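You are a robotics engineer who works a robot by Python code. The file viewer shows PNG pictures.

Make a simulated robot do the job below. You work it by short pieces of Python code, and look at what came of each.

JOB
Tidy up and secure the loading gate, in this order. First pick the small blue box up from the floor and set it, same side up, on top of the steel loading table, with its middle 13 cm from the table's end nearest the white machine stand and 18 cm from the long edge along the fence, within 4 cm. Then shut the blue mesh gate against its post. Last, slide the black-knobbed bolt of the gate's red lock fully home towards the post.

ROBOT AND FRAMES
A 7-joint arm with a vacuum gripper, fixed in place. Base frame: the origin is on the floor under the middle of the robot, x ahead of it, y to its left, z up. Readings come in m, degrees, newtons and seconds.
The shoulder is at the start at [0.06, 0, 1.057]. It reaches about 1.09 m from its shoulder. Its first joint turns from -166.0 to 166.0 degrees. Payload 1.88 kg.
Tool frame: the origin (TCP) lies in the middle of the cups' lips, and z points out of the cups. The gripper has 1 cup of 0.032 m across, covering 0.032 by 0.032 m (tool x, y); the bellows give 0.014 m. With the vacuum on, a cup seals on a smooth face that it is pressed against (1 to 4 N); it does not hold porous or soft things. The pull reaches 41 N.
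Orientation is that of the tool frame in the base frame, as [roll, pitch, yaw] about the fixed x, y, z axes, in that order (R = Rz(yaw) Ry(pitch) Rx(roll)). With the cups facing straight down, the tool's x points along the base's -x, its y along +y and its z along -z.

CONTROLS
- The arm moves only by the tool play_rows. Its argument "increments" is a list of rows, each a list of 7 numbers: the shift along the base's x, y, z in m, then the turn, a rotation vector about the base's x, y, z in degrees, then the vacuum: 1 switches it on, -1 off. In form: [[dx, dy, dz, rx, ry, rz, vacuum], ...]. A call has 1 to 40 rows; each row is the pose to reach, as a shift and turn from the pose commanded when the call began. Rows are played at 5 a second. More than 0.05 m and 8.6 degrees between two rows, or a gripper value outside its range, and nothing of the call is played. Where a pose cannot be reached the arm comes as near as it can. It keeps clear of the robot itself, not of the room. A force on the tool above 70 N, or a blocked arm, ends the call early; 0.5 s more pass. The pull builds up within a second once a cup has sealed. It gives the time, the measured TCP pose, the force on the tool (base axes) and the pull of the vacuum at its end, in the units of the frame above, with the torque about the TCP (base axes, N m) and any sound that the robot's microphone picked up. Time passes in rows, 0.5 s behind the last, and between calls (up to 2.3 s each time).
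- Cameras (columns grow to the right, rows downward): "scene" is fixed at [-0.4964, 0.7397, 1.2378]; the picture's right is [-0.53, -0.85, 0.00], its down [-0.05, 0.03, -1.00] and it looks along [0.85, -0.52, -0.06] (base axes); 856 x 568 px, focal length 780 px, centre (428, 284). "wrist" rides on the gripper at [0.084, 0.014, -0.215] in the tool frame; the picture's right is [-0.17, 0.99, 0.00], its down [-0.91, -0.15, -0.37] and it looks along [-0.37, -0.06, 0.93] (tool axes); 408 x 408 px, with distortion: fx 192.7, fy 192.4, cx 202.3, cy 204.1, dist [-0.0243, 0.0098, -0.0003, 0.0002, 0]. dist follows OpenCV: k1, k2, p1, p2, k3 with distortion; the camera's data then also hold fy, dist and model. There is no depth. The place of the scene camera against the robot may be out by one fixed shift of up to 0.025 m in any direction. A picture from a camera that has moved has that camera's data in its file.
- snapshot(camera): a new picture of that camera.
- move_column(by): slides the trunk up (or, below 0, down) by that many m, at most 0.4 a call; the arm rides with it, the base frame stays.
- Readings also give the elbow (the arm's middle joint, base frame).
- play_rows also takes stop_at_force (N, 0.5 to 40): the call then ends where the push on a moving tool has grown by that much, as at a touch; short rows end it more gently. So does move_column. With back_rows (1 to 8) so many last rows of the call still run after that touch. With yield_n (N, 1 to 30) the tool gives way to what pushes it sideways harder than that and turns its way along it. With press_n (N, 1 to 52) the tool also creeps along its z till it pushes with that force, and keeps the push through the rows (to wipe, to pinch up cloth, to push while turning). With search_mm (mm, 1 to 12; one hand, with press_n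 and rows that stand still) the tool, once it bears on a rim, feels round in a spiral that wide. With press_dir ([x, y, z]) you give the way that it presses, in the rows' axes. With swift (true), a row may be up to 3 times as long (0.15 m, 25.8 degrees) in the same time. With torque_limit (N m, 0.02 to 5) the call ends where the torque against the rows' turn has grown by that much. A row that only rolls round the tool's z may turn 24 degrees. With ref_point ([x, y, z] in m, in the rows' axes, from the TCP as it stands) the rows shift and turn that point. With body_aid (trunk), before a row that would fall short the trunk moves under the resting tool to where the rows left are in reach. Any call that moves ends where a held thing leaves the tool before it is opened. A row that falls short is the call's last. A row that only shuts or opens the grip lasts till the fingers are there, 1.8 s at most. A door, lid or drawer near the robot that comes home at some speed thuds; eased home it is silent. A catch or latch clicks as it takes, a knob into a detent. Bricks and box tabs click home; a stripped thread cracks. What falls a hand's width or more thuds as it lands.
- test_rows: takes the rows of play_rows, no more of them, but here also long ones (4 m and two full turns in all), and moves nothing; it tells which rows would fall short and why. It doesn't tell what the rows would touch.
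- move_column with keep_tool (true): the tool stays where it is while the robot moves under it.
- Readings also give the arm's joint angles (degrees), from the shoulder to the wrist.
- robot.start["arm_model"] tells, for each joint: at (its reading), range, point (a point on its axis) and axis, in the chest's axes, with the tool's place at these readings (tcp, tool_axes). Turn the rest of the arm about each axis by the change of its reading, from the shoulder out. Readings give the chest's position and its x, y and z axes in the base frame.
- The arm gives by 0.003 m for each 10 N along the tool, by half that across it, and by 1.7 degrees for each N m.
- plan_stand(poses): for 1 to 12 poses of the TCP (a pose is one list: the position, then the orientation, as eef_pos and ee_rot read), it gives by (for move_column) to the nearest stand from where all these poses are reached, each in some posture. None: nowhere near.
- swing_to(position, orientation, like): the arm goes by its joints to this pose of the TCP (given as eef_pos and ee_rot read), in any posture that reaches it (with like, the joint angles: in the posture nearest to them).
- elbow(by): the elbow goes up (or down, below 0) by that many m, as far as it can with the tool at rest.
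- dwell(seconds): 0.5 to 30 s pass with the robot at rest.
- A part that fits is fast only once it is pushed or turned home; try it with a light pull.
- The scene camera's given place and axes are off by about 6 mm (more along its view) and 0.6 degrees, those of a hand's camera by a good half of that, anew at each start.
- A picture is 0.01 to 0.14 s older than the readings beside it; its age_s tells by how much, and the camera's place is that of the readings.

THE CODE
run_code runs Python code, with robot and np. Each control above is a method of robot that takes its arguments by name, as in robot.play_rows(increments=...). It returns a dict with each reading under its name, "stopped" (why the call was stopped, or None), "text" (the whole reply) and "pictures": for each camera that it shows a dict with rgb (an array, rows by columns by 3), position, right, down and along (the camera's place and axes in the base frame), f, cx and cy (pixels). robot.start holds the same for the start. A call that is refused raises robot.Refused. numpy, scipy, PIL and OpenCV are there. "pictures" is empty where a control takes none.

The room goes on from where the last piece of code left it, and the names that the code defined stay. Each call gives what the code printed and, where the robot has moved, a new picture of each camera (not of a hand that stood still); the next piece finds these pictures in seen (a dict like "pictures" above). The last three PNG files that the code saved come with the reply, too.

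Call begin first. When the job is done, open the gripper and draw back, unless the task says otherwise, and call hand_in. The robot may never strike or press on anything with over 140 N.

Request:
begin()

```text
The code runs in /workdir/runs/start0.
clock: 0.0
eef_pos: [0.343, 0.1876, 1.299]
ee_rot: [180.0, 0.1, -180.0]
contact_force: [0.6, -0.4, 0.4]
moment: [-0.03, -0.02, -0.02]
pull: 0.0
joint angles: [-33.4, -5.4, -4.9, 83.4, -51.1, 136.1, -17.7]
elbow: [0.0452, -0.0077, 1.4561]
trunk travel left (down, up): [-0.5, 0.09]
chest position: [-0.0003, 0.001, 1.0556]
chest axes: [[1.0, 0.0002, 0.0001], [-0.0002, 1.0, -0.0006], [-0.0001, 0.0006, 1.0]]
at 0 s; pictures: scene, wrist
```

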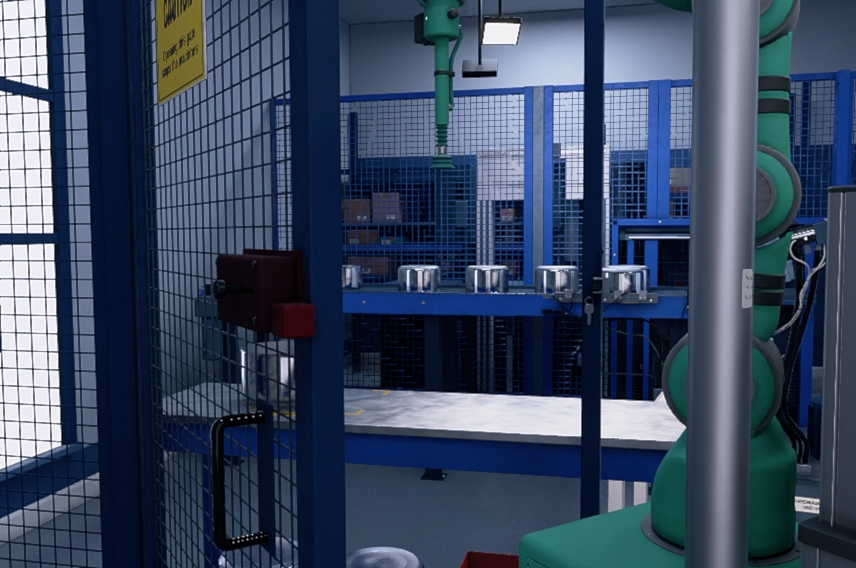

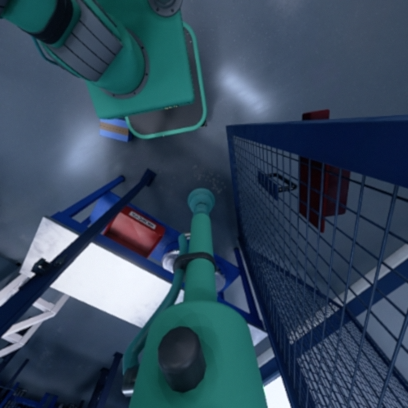

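```python
import pprint, cv2
from PIL import Image
s=robot.start
for k,v in s.items():
    if k!='pictures': print(k, v)
for c,p in s['pictures'].items():
    print(c,{k:v for k,v in p.items() if k!='rgb'})
Image.fromarray(s['pictures']['wrist']['rgb']).resize((1224,1224),Image.LANCZOS).save('w0.png')
Image.fromarray(s['pictures']['scene']['rgb']).resize((1712,1136),Image.LANCZOS).save('s0.png')
```

```text
stopped None
text clock: 0.0
eef_pos: [0.343, 0.1876, 1.299]
ee_rot: [180.0, 0.1, -180.0]
contact_force: [0.6, -0.4, 0.4]
moment: [-0.03, -0.02, -0.02]
pull: 0.0
joint angles: [-33.4, -5.4, -4.9, 83.4, -51.1, 136.1, -17.7]
elbow: [0.0452, -0.0077, 1.4561]
trunk travel left (down, up): [-0.5, 0.09]
chest position: [-0.0003, 0.001, 1.0556]
chest axes: [[1.0, 0.0002, 0.0001], [-0.0002, 1.0, -0.0006], [-0.0001, 0.0006, 1.0]]
clock 0.0
eef_pos [0.343, 0.1876, 1.299]
ee_rot [180.0, 0.1, -180.0]
contact_force [0.6, -0.4, 0.4]
moment [-0.03, -0.02, -0.02]
pull 0.0
joint angles [-33.4, -5.4, -4.9, 83.4, -51.1, 136.1, -17.7]
elbow [0.0452, -0.0077, 1.4561]
trunk travel left (down, up) [-0.5, 0.09]
chest position [-0.0003, 0.001, 1.0556]
chest axes [[1.0, 0.0002, 0.0001], [-0.0002, 1.0, -0.0006], [-0.0001, 0.0006, 1.0]]
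arm_model {'at': [-33.4, -5.42, -4.87, 83.39, -51.08, 136.09, -17.69], 'range': [[-164.0, 164.0], [-84.0, 118.0], [-26.0, 95.0], [2.0, 147.0], [-164.0, 164.0], [-164.0, 164.0], [-172.0, 172.0]], 'point': [[0.0601, -0.0005, -0.1724], [0.0601, -0.0006, 0.0006], [0.0444, -0.011, 0.198], [0.0474, -0.0092, 0.4001], [0.1355, 0.0489, 0.4735], [0.3433, 0.1858, 0.5492], [0.3433, 0.1859, 0.4792]], 'axis': [[-0.0001, 0.0006, -1.0], [-0.5505, 0.8348, 0.0005], [-0.5505, 0.8348, 0.0005], [-0.5505, 0.8348, 0.0005], [0.7988, 0.5265, 0.291], [0.2636, 0.8257, -0.4988], [0.0001, 0.0017, -1.0]], 'slides': [False, False, False, False, False, False, False], 'tcp': [0.3433, 0.1863, 0.2432], 'tool_axes': [[-1.0, 0.0005, -0.0001], [0.0005, 1.0, 0.0017], [0.0001, 0.0017, -1.0]]}
scene {'position': array([-0.4964,  0.7397,  1.2378]), 'right': array([-0.5255, -0.8508,  0.    ]), 'down': array([-0.0547,  0.0338, -0.9979]), 'along': array([ 0.849 , -0.5244, -0.0643]), 'f': 780.3, 'cx': 428.0, 'cy': 284.0, 'age_s': 0.082}
wrist {'position': array([0.2582, 0.2033, 1.5121]), 'right': array([1.662e-01, 9.861e-01, 5.000e-04]), 'down': array([ 0.9142, -0.1543,  0.3747]), 'along': array([ 0.3695, -0.0619, -0.9271]), 'f': 192.7, 'cx': 202.3, 'cy': 204.1, 'fy': 192.4, 'dist': array([-0.0243,  0.0098, -0.0003,  0.0002,  0.    ]), 'model': 'radial', 'age_s': 0.082}
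at 0 s; pictures: w0.png, s0.png
```

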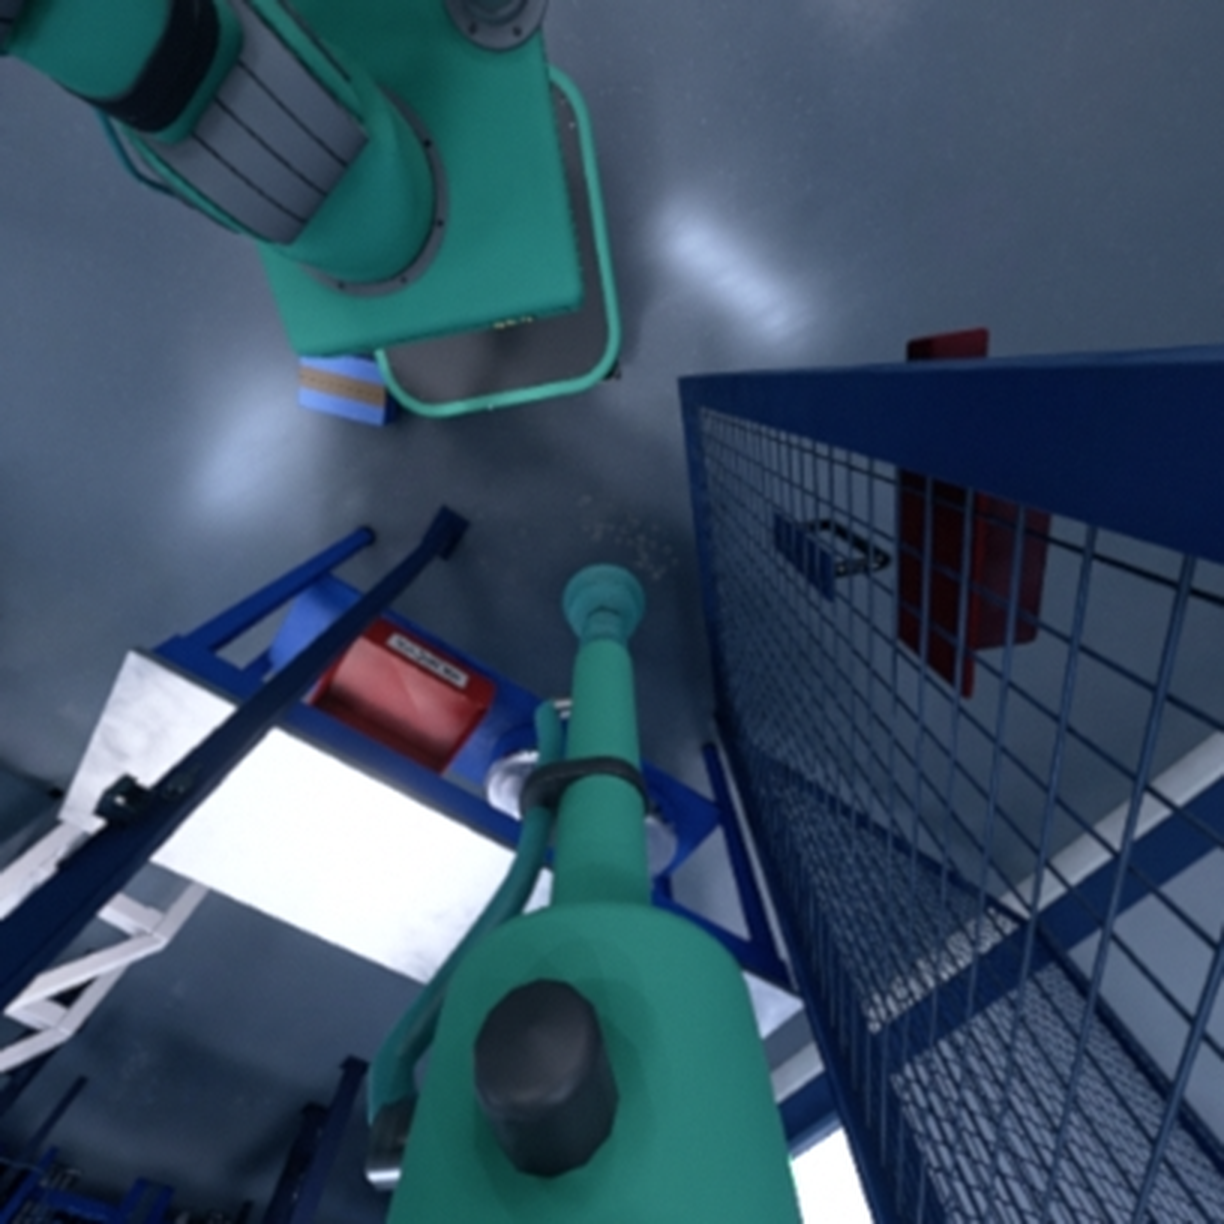

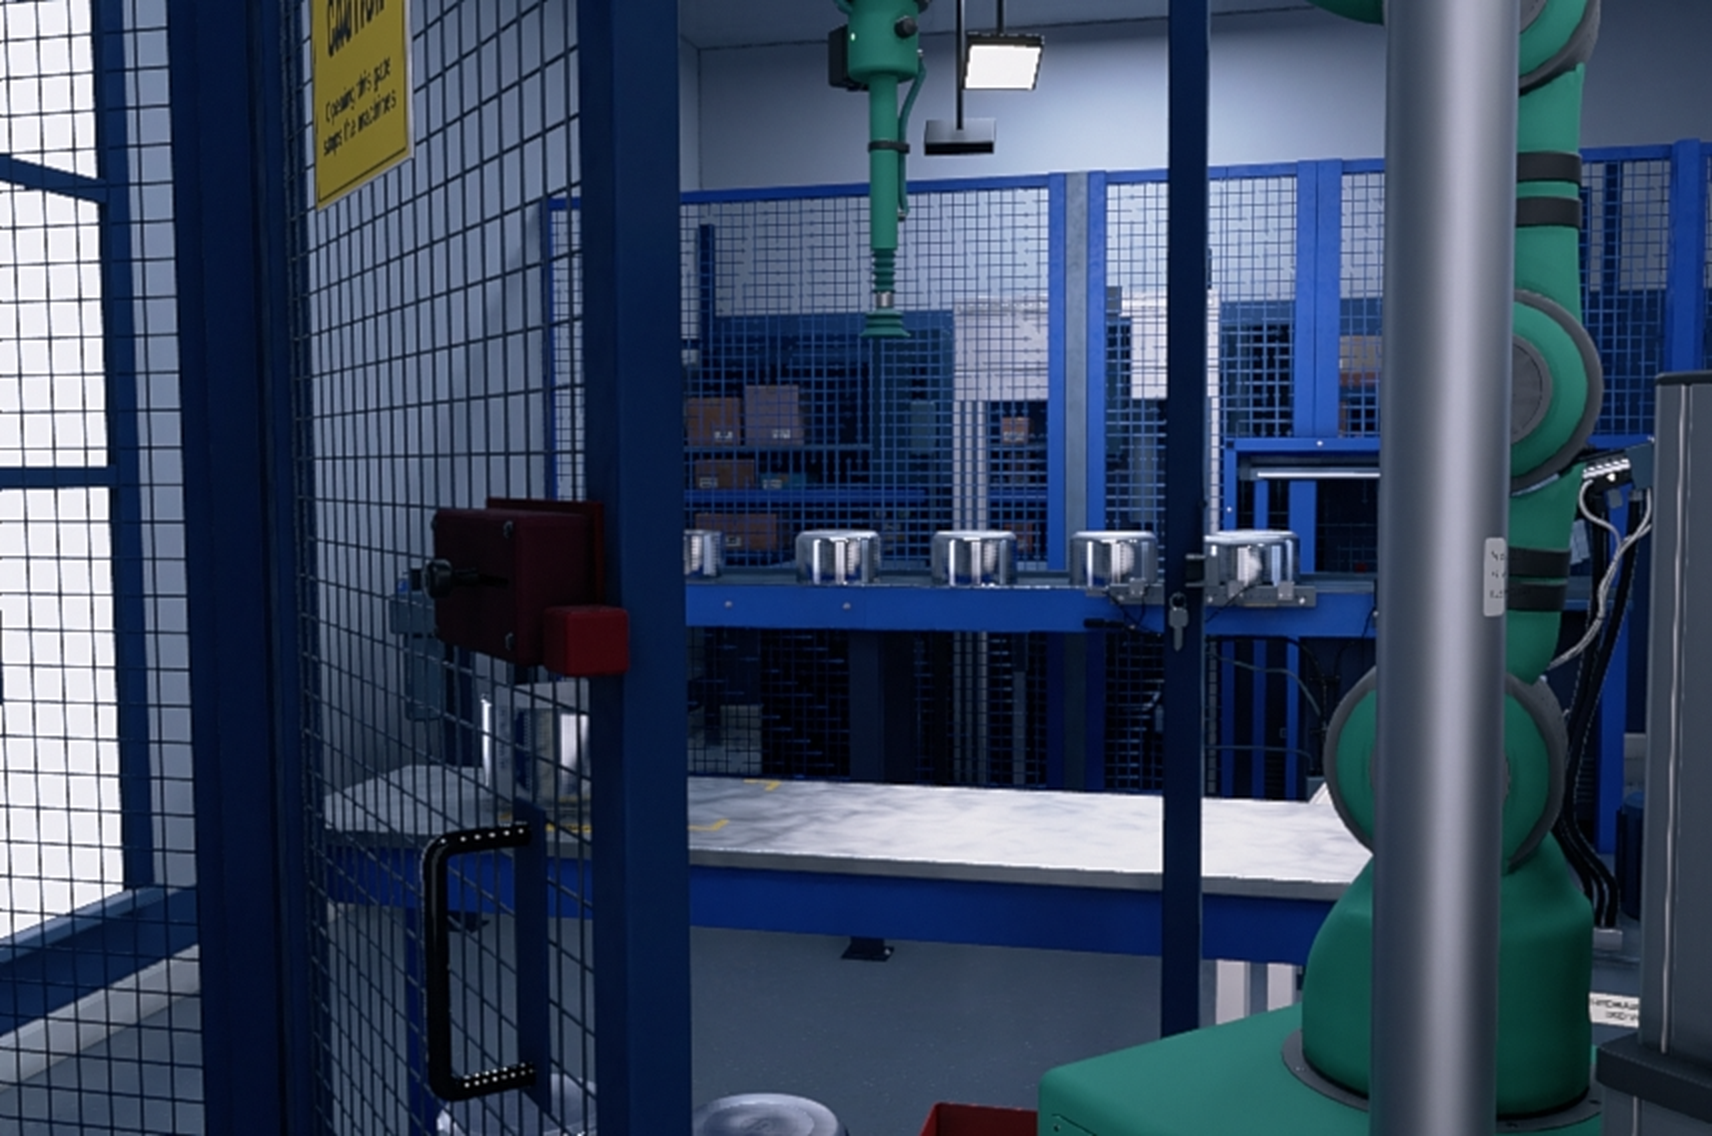

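```python
from scipy.spatial.transform import Rotation as Rot
np.set_printoptions(precision=4,suppress=True)
def ray(p,u,v):
    if 'dist' in p:
        K=np.array([[p['f'],0,p['cx']],[0,p.get('fy',p['f']),p['cy']],[0,0,1]])
        xy=cv2.undistortPoints(np.array([[[u,v]]],float),K,np.array(p['dist'],float))[0,0]
    else: xy=[(u-p['cx'])/p['f'],(v-p['cy'])/p['f']]
    d=np.array(p['right'])*xy[0]+np.array(p['down'])*xy[1]+np.array(p['along'])
    return np.array(p['position']),d/np.linalg.norm(d)
def atz(p,u,v,z):
    o,d=ray(p,u,v); return o+d*(z-o[2])/d[2]
def proj(p,X):
    X=np.atleast_2d(np.array(X,float))-p['position']
    c=np.stack([X@p['right'],X@p['down'],X@p['along']],1)
    if 'dist' in p:
        K=np.array([[p['f'],0,p['cx']],[0,p.get('fy',p['f']),p['cy']],[0,0,1]])
        return cv2.projectPoints(c,np.zeros(3),np.zeros(3),K,np.array(p['dist'],float))[0][:,0]
    return np.stack([p['cx']+p['f']*c[:,0]/c[:,2],p['cy']+p['f']*c[:,1]/c[:,2]],1)
def tri(obs):
    A=np.zeros((3,3));b=np.zeros(3);rs=[]
    for p,u,v in obs:
        o,d=ray(p,u,v);M=np.eye(3)-np.outer(d,d);A+=M;b+=M@o;rs.append((o,M))
    X=np.linalg.solve(A,b)
    return X,[round(float(np.linalg.norm(M@(X-o))),4) for o,M in rs]
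def up(p,name,k=3,box=None,gamma=1.0):
    im=p['rgb']
    if gamma!=1: im=(255*(im/255.)**gamma).astype(np.uint8)
    im=Image.fromarray(im)
    if box: im=im.crop(box)
    im.resize((int(im.width*k),int(im.height*k)),Image.BICUBIC).save(name)
W0=s['pictures']['wrist'];S0=s['pictures']['scene']
def w3(u,v,k=3): return ((u+.5)/k-.5,(v+.5)/k-.5)
print('post foot',atz(W0,*w3(447,532),0))
print('box',atz(W0,*w3(340,385),0.08),atz(W0,*w3(300,405),0.08),atz(W0,*w3(385,425),0.08))
print('gate free bottom',atz(W0,*w3(682,380),0.1),'hinge bottom',atz(W0,*w3(720,715),0.1))
print('base corners',atz(W0,*w3(610,370),0.2),atz(W0,*w3(400,405),0.2))
for z in [.7,.75,.8,.85,.9]:
    print(z,'table',atz(W0,*w3(132,652),z),atz(W0,*w3(60,820),z),atz(W0,*w3(803,1003),z), atz(S0,345,425,z),atz(S0,660,442,z),atz(S0,345,388,z))
print('keeper',tri([(W0,*w3(120,800)),(S0,598,285)]))
print('red block',tri([(W0,*w3(948,345)),(S0,293,305)]))
```

```text
post foot [ 0.5576 -0.283   0.    ]
box [ 0.1619 -0.4099  0.08  ] [ 0.1876 -0.5177  0.08  ] [ 0.2653 -0.3336  0.08  ]
gate free bottom [0.2844 0.3702 0.1   ] hinge bottom [1.1819 0.3712 0.1   ]
base corners [0.2381 0.2117 0.2   ] [ 0.2306 -0.2442  0.2   ]
0.7 table [ 0.5222 -0.6022  0.7   ] [ 0.8148 -0.8923  0.7   ] [1.5296 0.408  0.7   ] [ 1.4713 -0.2008  0.7   ] [ 0.88  -0.816  0.7  ] [ 1.9503 -0.4307  0.7   ]
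0.75 table [ 0.5059 -0.5526  0.75  ] [ 0.7805 -0.8249  0.75  ] [1.4513 0.3954 0.75  ] [ 1.2884 -0.1134  0.75  ] [ 0.752  -0.6714  0.75  ] [ 1.7228 -0.3219  0.75  ]
0.8 table [ 0.4897 -0.503   0.8   ] [ 0.7463 -0.7574  0.8   ] [1.373  0.3828 0.8   ] [ 1.1054 -0.0259  0.8   ] [ 0.624  -0.5267  0.8   ] [ 1.4953 -0.2131  0.8   ]
0.85 table [ 0.4734 -0.4534  0.85  ] [ 0.712 -0.69   0.85 ] [1.2947 0.3702 0.85  ] [0.9225 0.0615 0.85  ] [ 0.4961 -0.3821  0.85  ] [ 1.2679 -0.1043  0.85  ]
0.9 table [ 0.4572 -0.4038  0.9   ] [ 0.6777 -0.6225  0.9   ] [1.2164 0.3576 0.9   ] [0.7395 0.149  0.9   ] [ 0.3681 -0.2375  0.9   ] [1.0404 0.0045 0.9   ]
keeper (array([ 0.4965, -0.2236,  1.1502]), [0.003, 0.003])
red block (array([0.2772, 0.4139, 1.1547]), [0.0163, 0.0163])
at 0 s; pictures: none, as the robot has not moved
```

```python
AM=s['arm_model']
def fk(q,chest=np.array([0,0,1.0556])):
    # returns joint points, tcp, R
    R=np.eye(3);t=np.zeros(3);pts=[]
    for i in range(7):
        p=np.array(AM['point'][i]);a=np.array(AM['axis'][i]);a=a/np.linalg.norm(a)
        pts.append(R@p+t+chest)
        Ri=Rot.from_rotvec(a*np.radians(q[i]-AM['at'][i])).as_matrix()
        t=R@(p-Ri@p)+t;R=R@Ri
    return np.array(pts),R@np.array(AM['tcp'])+t+chest,R@np.array(AM['tool_axes']).T
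last=s
def Rof(e): return Rot.from_euler('xyz',e,degrees=True)
cmdP=np.array(s['eef_pos']);cmdR=Rof(s['ee_rot'])
vac=-1
def show(r):
    print({k:r.get(k) for k in ['clock','eef_pos','ee_rot','contact_force','moment','pull','joint angles','elbow','chest position','stopped']})
    extra=[l for l in r['text'].split('\n') if not any(l.startswith(k) for k in ['clock','eef_pos','ee_rot','contact_force','moment','pull','joint angles','elbow','chest','trunk travel'])]
    if extra: print('  >>',extra)
def mkrows(P,R=None,step=0.03,astep=6,P0=None,R0=None,v=None):
    P0=np.array(last['eef_pos']) if P0 is None else P0
    R0=Rof(last['ee_rot']) if R0 is None else R0
    d=np.array(P)-P0
    rv=np.zeros(3) if R is None else (R*R0.inv()).as_rotvec(degrees=True)
    n=max(1,int(np.ceil(max(np.linalg.norm(d)/step,np.linalg.norm(rv)/astep))))
    return [list(map(float,np.r_[d*i/n,rv*i/n,vac if v is None else v])) for i in range(1,n+1)]
def go(P,R=None,step=0.03,astep=6,quiet=False,**kw):
    global last
    rows=mkrows(P,R,step,astep)
    assert len(rows)<=40,len(rows)
    last=robot.play_rows(increments=rows,**kw)
    if not quiet: show(last)
    return last
def test(P,R=None,step=0.03,astep=6):
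    r=robot.test_rows(increments=mkrows(P,R,step,astep)); print(r['text']); return r
def down(yaw=0): return Rot.from_euler('z',yaw,degrees=True)*Rof([180,0,180])
PICS={}
def snap(name,cam='wrist'):
    r=robot.snapshot(camera=cam);PICS[name]=r['pictures'][cam];return PICS[name]
PICS['w0']=W0;PICS['s0']=S0
test([0.33,-0.03,1.3],down(0))
go([0.33,-0.03,1.3],down(0))
print(last['text'])
up(snap('w1'),'w1.png',gamma=0.8)
```

```text
every row is in reach
{'clock': 2.8, 'eef_pos': [0.3314, -0.0309, 1.3015], 'ee_rot': [180.0, 0.1, -180.0], 'contact_force': [-1.4, 0.0, -0.3], 'moment': [-0.02, 0.01, -0.01], 'pull': 0.1, 'joint angles': [6.6, -14.0, -5.7, 91.2, -53.2, 139.1, -59.9], 'elbow': [-0.0169, 0.0111, 1.4498], 'chest position': [-0.0003, 0.0007, 1.0556], 'stopped': None}
  >> ["joints allow a turn about the tool's z of: [230.0, -110.0]"]
clock: 2.8
eef_pos: [0.3314, -0.0309, 1.3015]
ee_rot: [180.0, 0.1, -180.0]
contact_force: [-1.4, 0.0, -0.3]
moment: [-0.02, 0.01, -0.01]
pull: 0.1
joint angles: [6.6, -14.0, -5.7, 91.2, -53.2, 139.1, -59.9]
elbow: [-0.0169, 0.0111, 1.4498]
joints allow a turn about the tool's z of: [230.0, -110.0]
trunk travel left (down, up): [-0.5, 0.09]
chest position: [-0.0003, 0.0007, 1.0556]
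chest axes: [[1.0, 0.0, 0.0001], [0.0, 1.0, -0.0003], [-0.0001, 0.0003, 1.0]]
at 3 s; pictures: scene, wrist, w1.png
```

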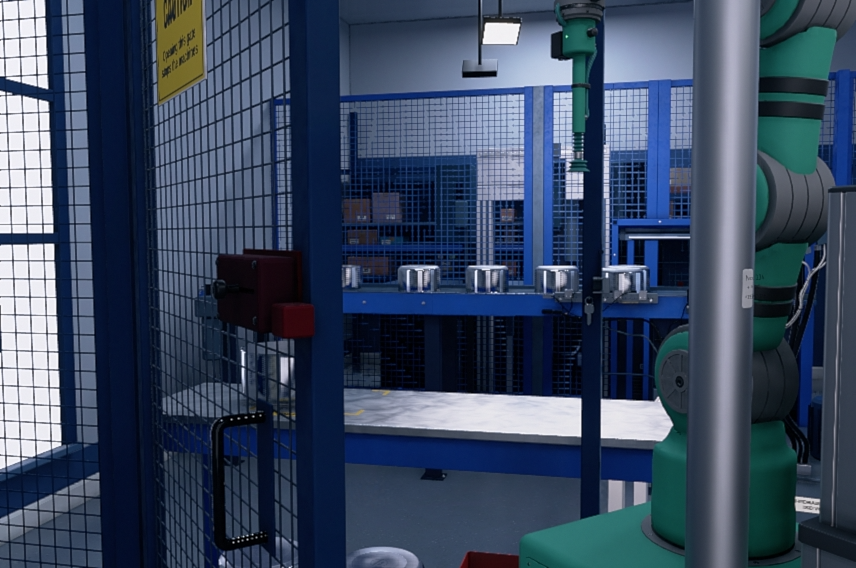

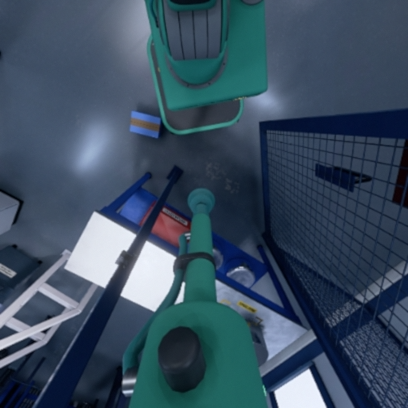

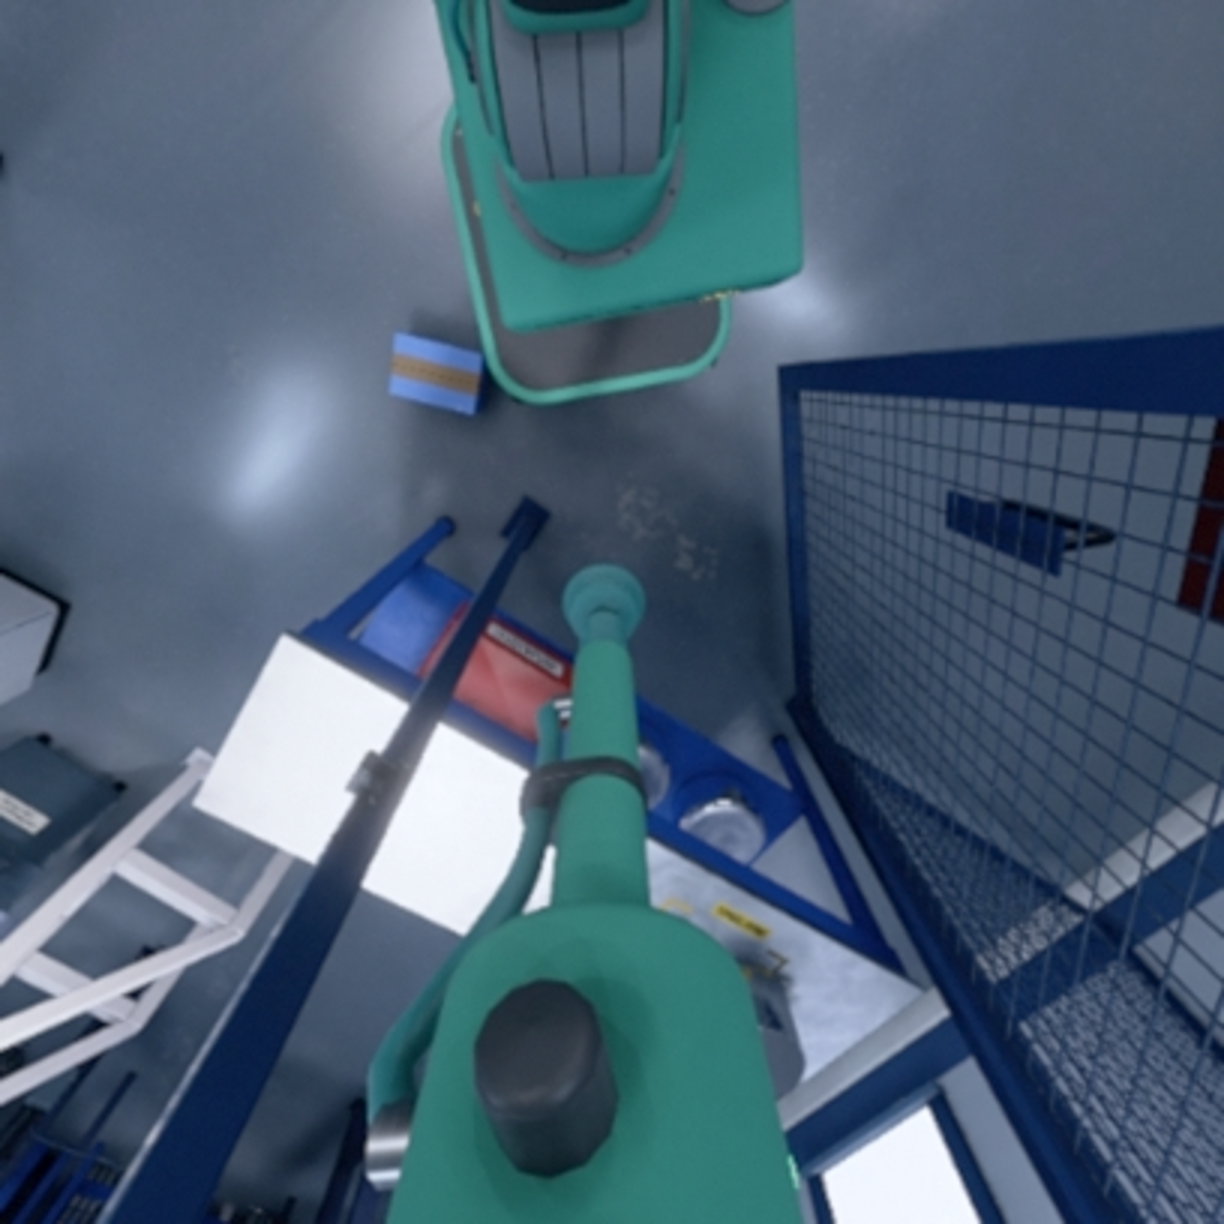

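```python
go([0.27,-0.22,1.3],down(-30))
up(snap('w2'),'w2.png',gamma=0.8)
go([0.2,-0.45,1.25],down(-45))
up(snap('w3'),'w3.png',gamma=0.8)
```

```text
{'clock': 4.6, 'eef_pos': [0.2675, -0.219, 1.2987], 'ee_rot': [179.6, -0.1, 149.8], 'contact_force': [0.1, 0.2, 0.5], 'moment': [-0.01, 0.03, -0.03], 'pull': 0.1, 'joint angles': [46.9, -10.3, -4.9, 87.9, -51.6, 137.3, -68.5], 'elbow': [0.0264, 0.0369, 1.454], 'chest position': [-0.0005, 0.0006, 1.0556], 'stopped': None}
  >> ["joints allow a turn about the tool's z of: [240.0, -100.0]"]
{'clock': 7.7, 'eef_pos': [0.2003, -0.4486, 1.2511], 'ee_rot': [-179.8, 0.0, 135.4], 'contact_force': [0.2, -0.3, -0.6], 'moment': [-0.02, 0.0, -0.02], 'pull': 0.0, 'joint angles': [72.4, 10.6, -2.5, 70.6, -45.0, 126.4, -72.5], 'elbow': [0.0917, -0.0979, 1.4424], 'chest position': [-0.0012, -0.0007, 1.0561], 'stopped': None}
  >> ["joints allow a turn about the tool's z of: [240.0, -100.0]"]
at 8 s; pictures: scene, wrist, w2.png, w3.png
```

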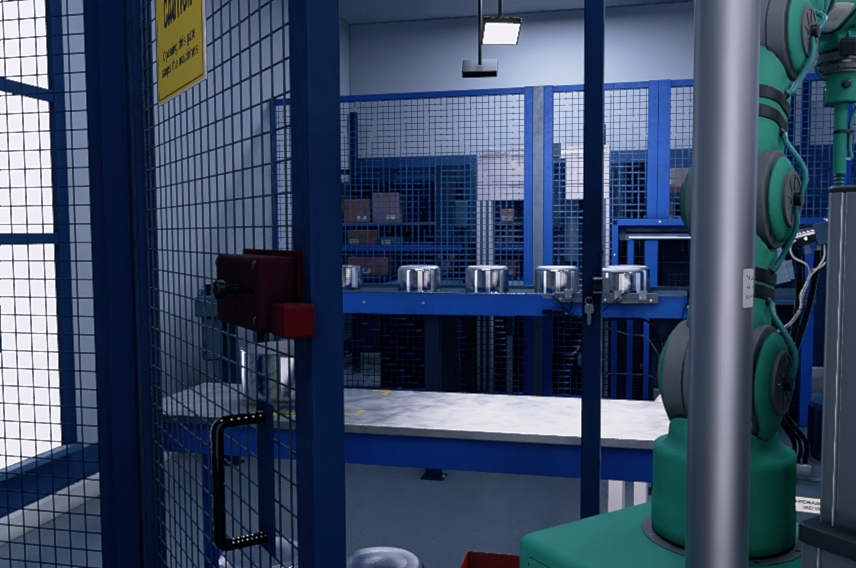

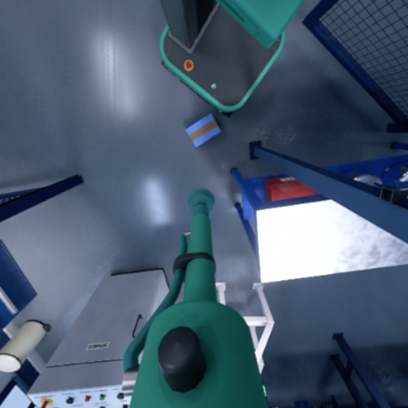

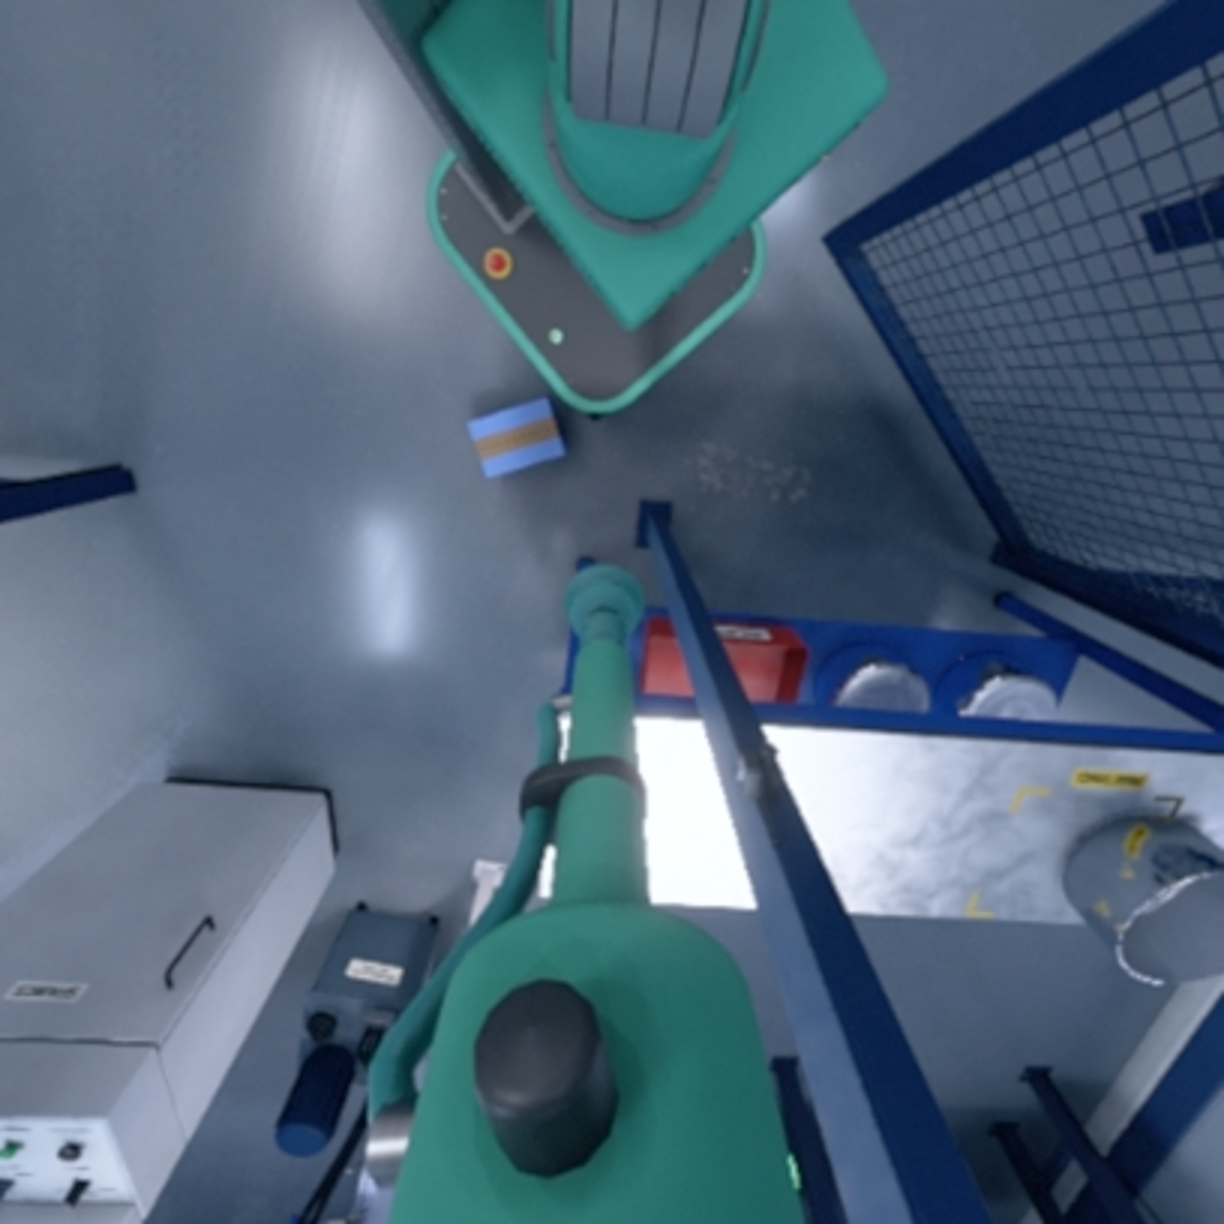

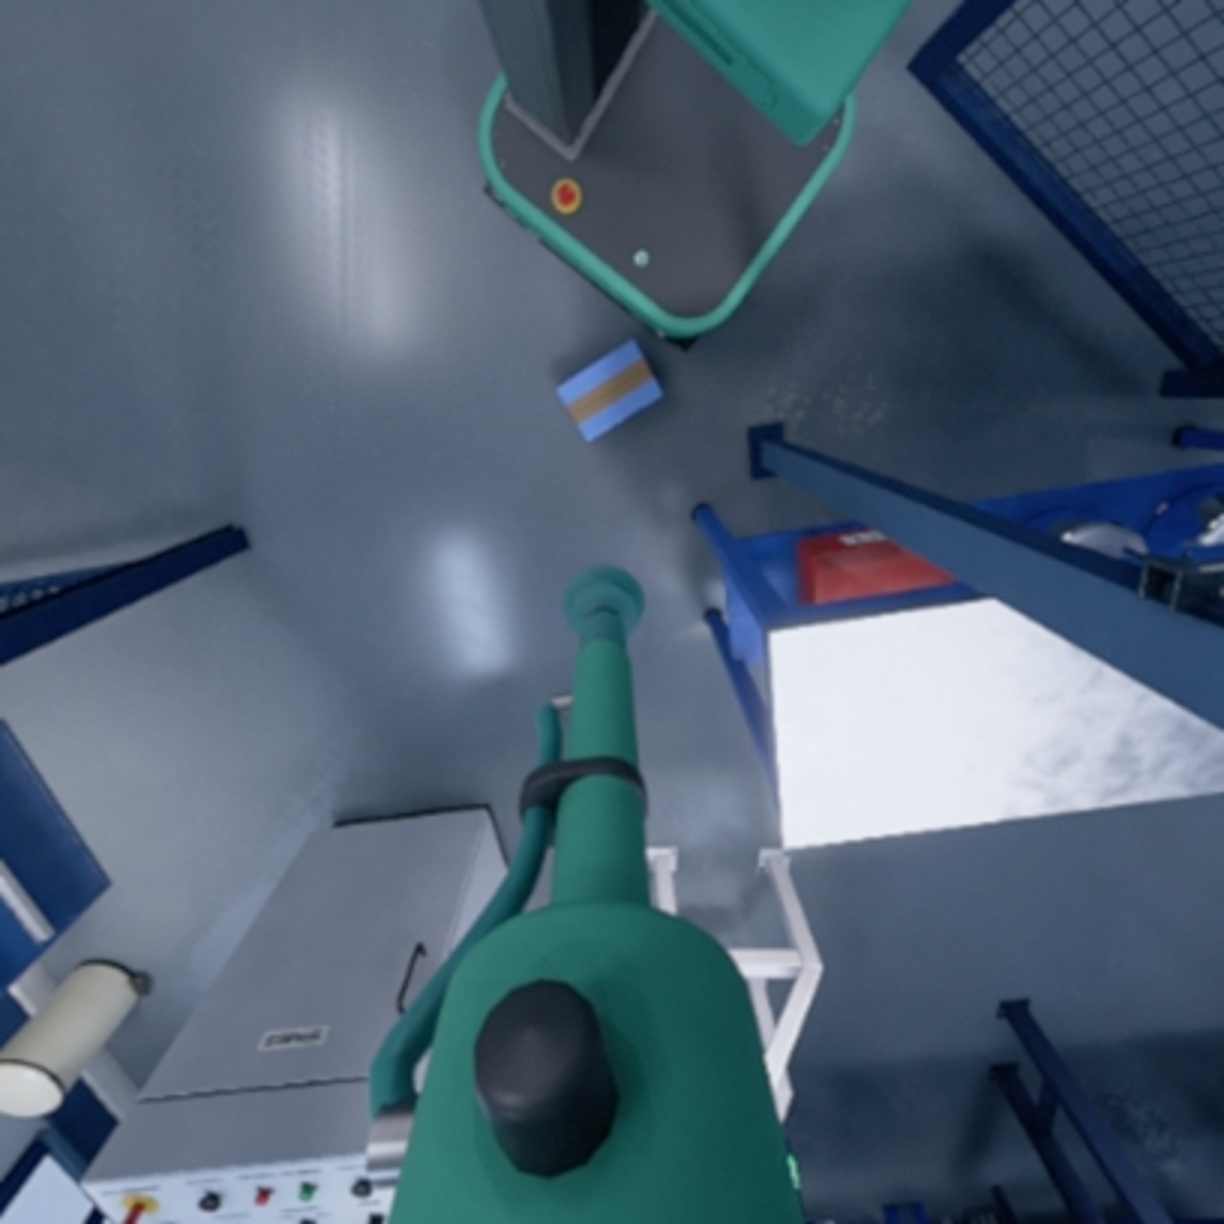

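```python
P=PICS
def T(*a):
    return tri([(P[n],*w3(u,v)) if n[0]=='w' else (P[n],u,v) for n,u,v in a])
print('table near corner',T(('w0',132,652),('w1',282,634),('w3',768,631)))
print('table far corner',T(('w0',60,820),('w1',194,804),('w3',785,849)))
print('box a',T(('w1',396,333),('w2',468,421),('w3',557,389)))
print('box b',T(('w1',389,393),('w2',487,478),('w3',588,441),('w0',299,404)))
print('box c',T(('w1',474,415),('w2',566,455),('w3',663,393),('w0',383,424)))
print('box d',T(('w1',483,353),('w2',547,398),('w3',634,340)))
print('gate free bottom',T(('w0',680,379),('w1',779,367),('w2',824,239),('w3',909,68)))
print('post foot',T(('w0',446,531),('w1',526,522),('w2',655,524),('w3',767,451)))
print('other post',T(('w2',130,480),('w3',243,540)))
print(robot.plan_stand(poses=[[0.18,-0.42,0.08,180,0,120],[0.18,-0.42,0.3,180,0,120]])['text'])
print(robot.plan_stand(poses=[[0.7,-0.6,0.85,180,0,120],[0.7,-0.6,1.0,180,0,120]])['text'])
```

```text
table near corner (array([ 0.4872, -0.5036,  0.8006]), [0.0026, 0.0033, 0.0038])
table far corner (array([ 0.7432, -0.7541,  0.8019]), [0.0015, 0.0013, 0.0003])
box a (array([ 0.0642, -0.4649,  0.0943]), [0.0052, 0.0059, 0.0007])
box b (array([ 0.1848, -0.5207,  0.0834]), [0.0034, 0.0055, 0.0035, 0.0029])
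box c (array([ 0.2641, -0.3372,  0.0871]), [0.0046, 0.0041, 0.0043, 0.0028])
box d (array([ 0.142 , -0.2863,  0.093 ]), [0.0021, 0.0037, 0.0023])
gate free bottom (array([0.2796, 0.3611, 0.1353]), [0.0016, 0.0012, 0.0035, 0.0021])
post foot (array([ 0.5565, -0.288 , -0.0032]), [0.0023, 0.0017, 0.0024, 0.0025])
other post (array([-0.4136, -1.2625, -0.0031]), [0.0048, 0.0048])
by: -0.3
by: None
at 8 s; pictures: scene, wrist
```

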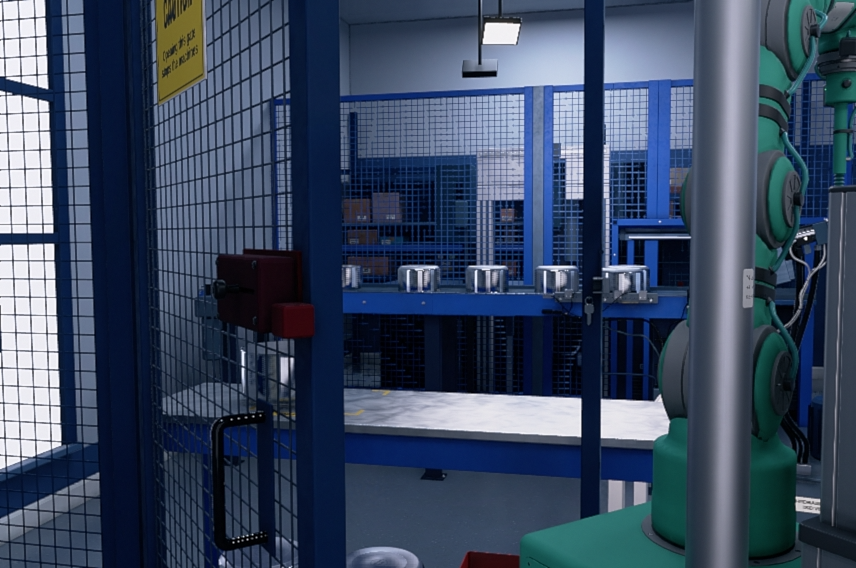

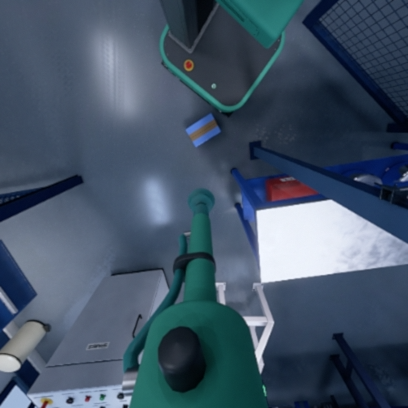

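```python
A=np.array([0.4872,-0.5036]);B=np.array([0.7432,-0.7541])
wv=(B-A)/np.linalg.norm(B-A);uv=np.array([-wv[1],wv[0]])
tg=A+0.13*uv+0.18*wv;print(tg,np.hypot(tg[0]-.06,tg[1]),np.degrees(np.arctan2(tg[1],tg[0]-.06)),np.degrees(np.arctan2(wv[1],wv[0])))
for r in [0.72,0.74,0.76,0.77,0.78,0.79]:
    a=np.radians(-41);x,y=0.06+r*np.cos(a),r*np.sin(a)
    print(r,robot.plan_stand(poses=[[x,y,0.885,180,0,135],[x,y,0.92,180,0,135]])['text'])
print('keeper',T(('w0',120,800),('w1',368,775),('w2',755,770)))
# post edges: planes through the camera
def edge_line(n,p1,p2):
    p=P[n]
    f=(lambda q:w3(*q)) if n[0]=='w' else (lambda q:q)
    o,d1=ray(p,*f(p1));o,d2=ray(p,*f(p2))
    return [round(float(np.degrees(np.arctan2(d[1],d[0]))),2) for d in (d1,d2)],o
print(edge_line('s0',(584,100),(581,480)),edge_line('s0',(604,100),(600,480)))
print(edge_line('w1',(315,865),(105,1215)),edge_line('w1',(362,885),(208,1215)))
print(edge_line('w2',(757,905),(858,1215)),edge_line('w2',(850,915),(988,1215)))
print(edge_line('w3',(995,600),(1215,722)),edge_line('w3',(970,505),(1140,563)))
```

```text
[ 0.7068 -0.5366] 0.8403733698207674 -39.67959020737954 -44.37785902820681
0.72 by: 0.0
0.74 by: None
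0.76 by: None
0.77 by: None
0.78 by: None
0.79 by: None
keeper (array([ 0.5141, -0.2643,  1.1179]), [0.0021, 0.0027, 0.0046])
([-42.87, -43.0], array([-0.4964,  0.7397,  1.2378])) ([-44.25, -44.36], array([-0.4964,  0.7397,  1.2378]))
([-42.65, -42.56], array([ 0.2459, -0.016 ,  1.5159])) ([-37.26, -36.89], array([ 0.2459, -0.016 ,  1.5159]))
([-22.68, -21.94], array([ 0.2004, -0.1656,  1.512 ])) ([-13.68, -13.69], array([ 0.2004, -0.1656,  1.512 ]))
([7.87, 8.21], array([ 0.1505, -0.3788,  1.466 ])) ([17.95, 18.13], array([ 0.1505, -0.3788,  1.466 ]))
at 8 s; pictures: scene, wrist
```

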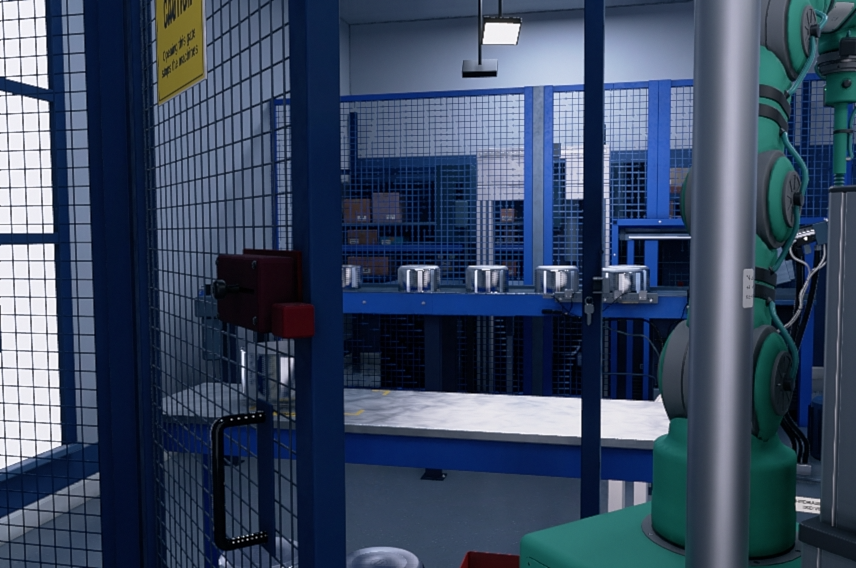

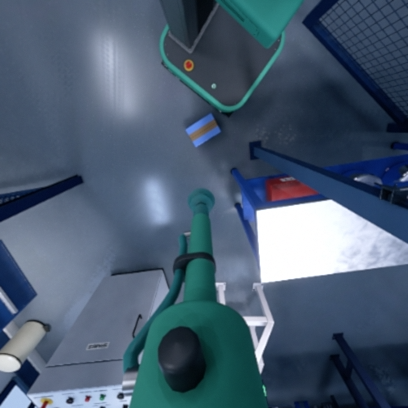

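```python
def tilt(az,t,yaw):
    # tool leaning so that the cup points outward along azimuth az by t degrees
    a=np.radians(az);ax=np.array([np.sin(a),-np.cos(a),0])
    return Rot.from_rotvec(ax*np.radians(t))*down(yaw)
def testl(P_,R_):
    P0=np.array(last['eef_pos']);R0=Rof(last['ee_rot'])
    r=robot.test_rows(increments=[list(map(float,np.r_[np.array(P_)-P0,(R_*R0.inv()).as_rotvec(degrees=True),vac]))]);return r['text']
a=np.radians(-41)
for t in [0,10,20]:
  for r in [0.72,0.74,0.76,0.78,0.80,0.84]:
    x,y=0.06+r*np.cos(a),r*np.sin(a)
    print(t,r,testl([x,y,0.9],tilt(-41,t,-45)))
pts,tc,Rt=fk(last['joint angles']);print(pts,tc)
```

```text
0 0.72 every row is in reach
0 0.74 every row is in reach
0 0.76 every row is in reach
0 0.78 would fall short: row 1 (row 1: the arm is stretched; short by 0.02 m and 0.0 degrees; no clear posture reaches the last pose from here; it does with the tool turned by [-11.0, -11.0, 0.0] degrees about the base axes; with body_aid the robot looks for a place from which the rows are in reach)
0 0.8 would fall short: row 1 (row 1: the arm is stretched; short by 0.057 m and 0.0 degrees; no clear posture reaches the last pose from here; it does with the tool turned by [0.0, -30.0, 0.0] degrees about the base axes; with body_aid the robot looks for a place from which the rows are in reach)
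0 0.84 would fall short: row 1 (row 1: the arm is stretched; short by 0.124 m and 0.0 degrees; no clear posture reaches the last pose from here; it does with the tool turned by [-21.0, -21.0, 0.0] degrees about the base axes; with body_aid the robot looks for a place from which the rows are in reach)
10 0.72 every row is in reach
10 0.74 every row is in reach
10 0.76 every row is in reach
10 0.78 every row is in reach
10 0.8 every row is in reach
10 0.84 would fall short: row 1 (row 1: the arm is stretched; short by 0.033 m and 0.0 degrees; no clear posture reaches the last pose from here; it does with the tool turned by [-11.0, -11.0, 0.0] degrees about the base axes; with body_aid the robot looks for a place from which the rows are in reach)
20 0.72 every row is in reach
20 0.74 every row is in reach
20 0.76 every row is in reach
20 0.78 every row is in reach
20 0.8 every row is in reach
20 0.84 every row is in reach
[[ 0.0601 -0.0005  0.8832]
 [ 0.0601 -0.0006  1.0562]
 [ 0.0712 -0.0354  1.2511]
 [ 0.0915 -0.0995  1.4417]
 [ 0.1255 -0.2065  1.5044]
 [ 0.2026 -0.4497  1.5552]
 [ 0.2022 -0.4498  1.4852]] [ 0.2012 -0.4503  1.2492]
at 8 s; pictures: scene, wrist
```

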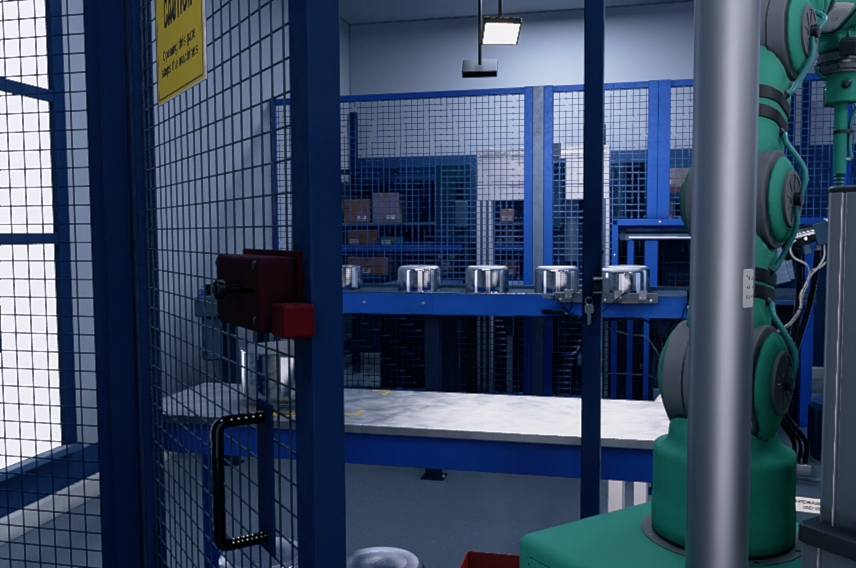

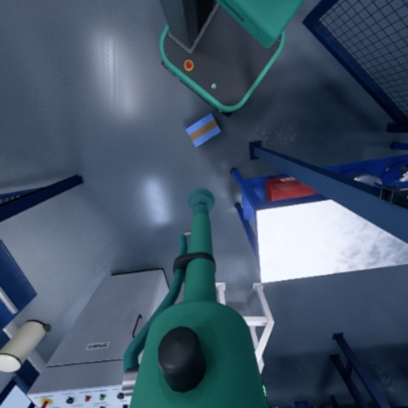

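```python
go([0.17,-0.46,1.1],down(-60))
last=robot.move_column(by=-0.36);show(last)
test([0.17,-0.46,0.4],down(-60))
go([0.17,-0.46,0.4],down(-60))
up(snap('w4'),'w4.png')
```

```text
{'clock': 9.4, 'eef_pos': [0.1717, -0.4622, 1.1001], 'ee_rot': [-179.9, 0.0, 119.9], 'contact_force': [0.1, 0.9, 0.4], 'moment': [-0.04, 0.0, -0.02], 'pull': 0.1, 'joint angles': [76.4, 2.7, 9.9, 88.2, -28.5, 94.5, -44.6], 'elbow': [0.0822, -0.0902, 1.4397], 'chest position': [-0.0012, -0.0007, 1.0561], 'stopped': None}
  >> ["joints allow a turn about the tool's z of: [210.0, -120.0]"]
{'clock': 15.1, 'eef_pos': [0.1721, -0.4603, 0.7408], 'ee_rot': [-179.9, 0.0, 119.8], 'contact_force': [-0.9, 0.2, -0.3], 'moment': [0.0, -0.02, -0.05], 'pull': 0.0, 'joint angles': [76.3, 2.3, 10.6, 88.3, -28.3, 94.1, -44.4], 'elbow': [0.0799, -0.0882, 1.0804], 'chest position': [0.0001, 0.0005, 0.6982], 'stopped': None}
every row is in reach
{'clock': 17.9, 'eef_pos': [0.1679, -0.4612, 0.3982], 'ee_rot': [-179.9, -0.2, 119.9], 'contact_force': [0.8, 0.0, -0.4], 'moment': [0.01, 0.0, -0.01], 'pull': 0.1, 'joint angles': [76.7, 13.8, 34.3, 96.6, -10.8, 41.1, -27.0], 'elbow': [0.1096, -0.2192, 0.9952], 'chest position': [0.0002, 0.0003, 0.6982], 'stopped': None}
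  >> ["joints allow a turn about the tool's z of: [200.0, -140.0]"]
at 18 s; pictures: scene, wrist, w4.png
```

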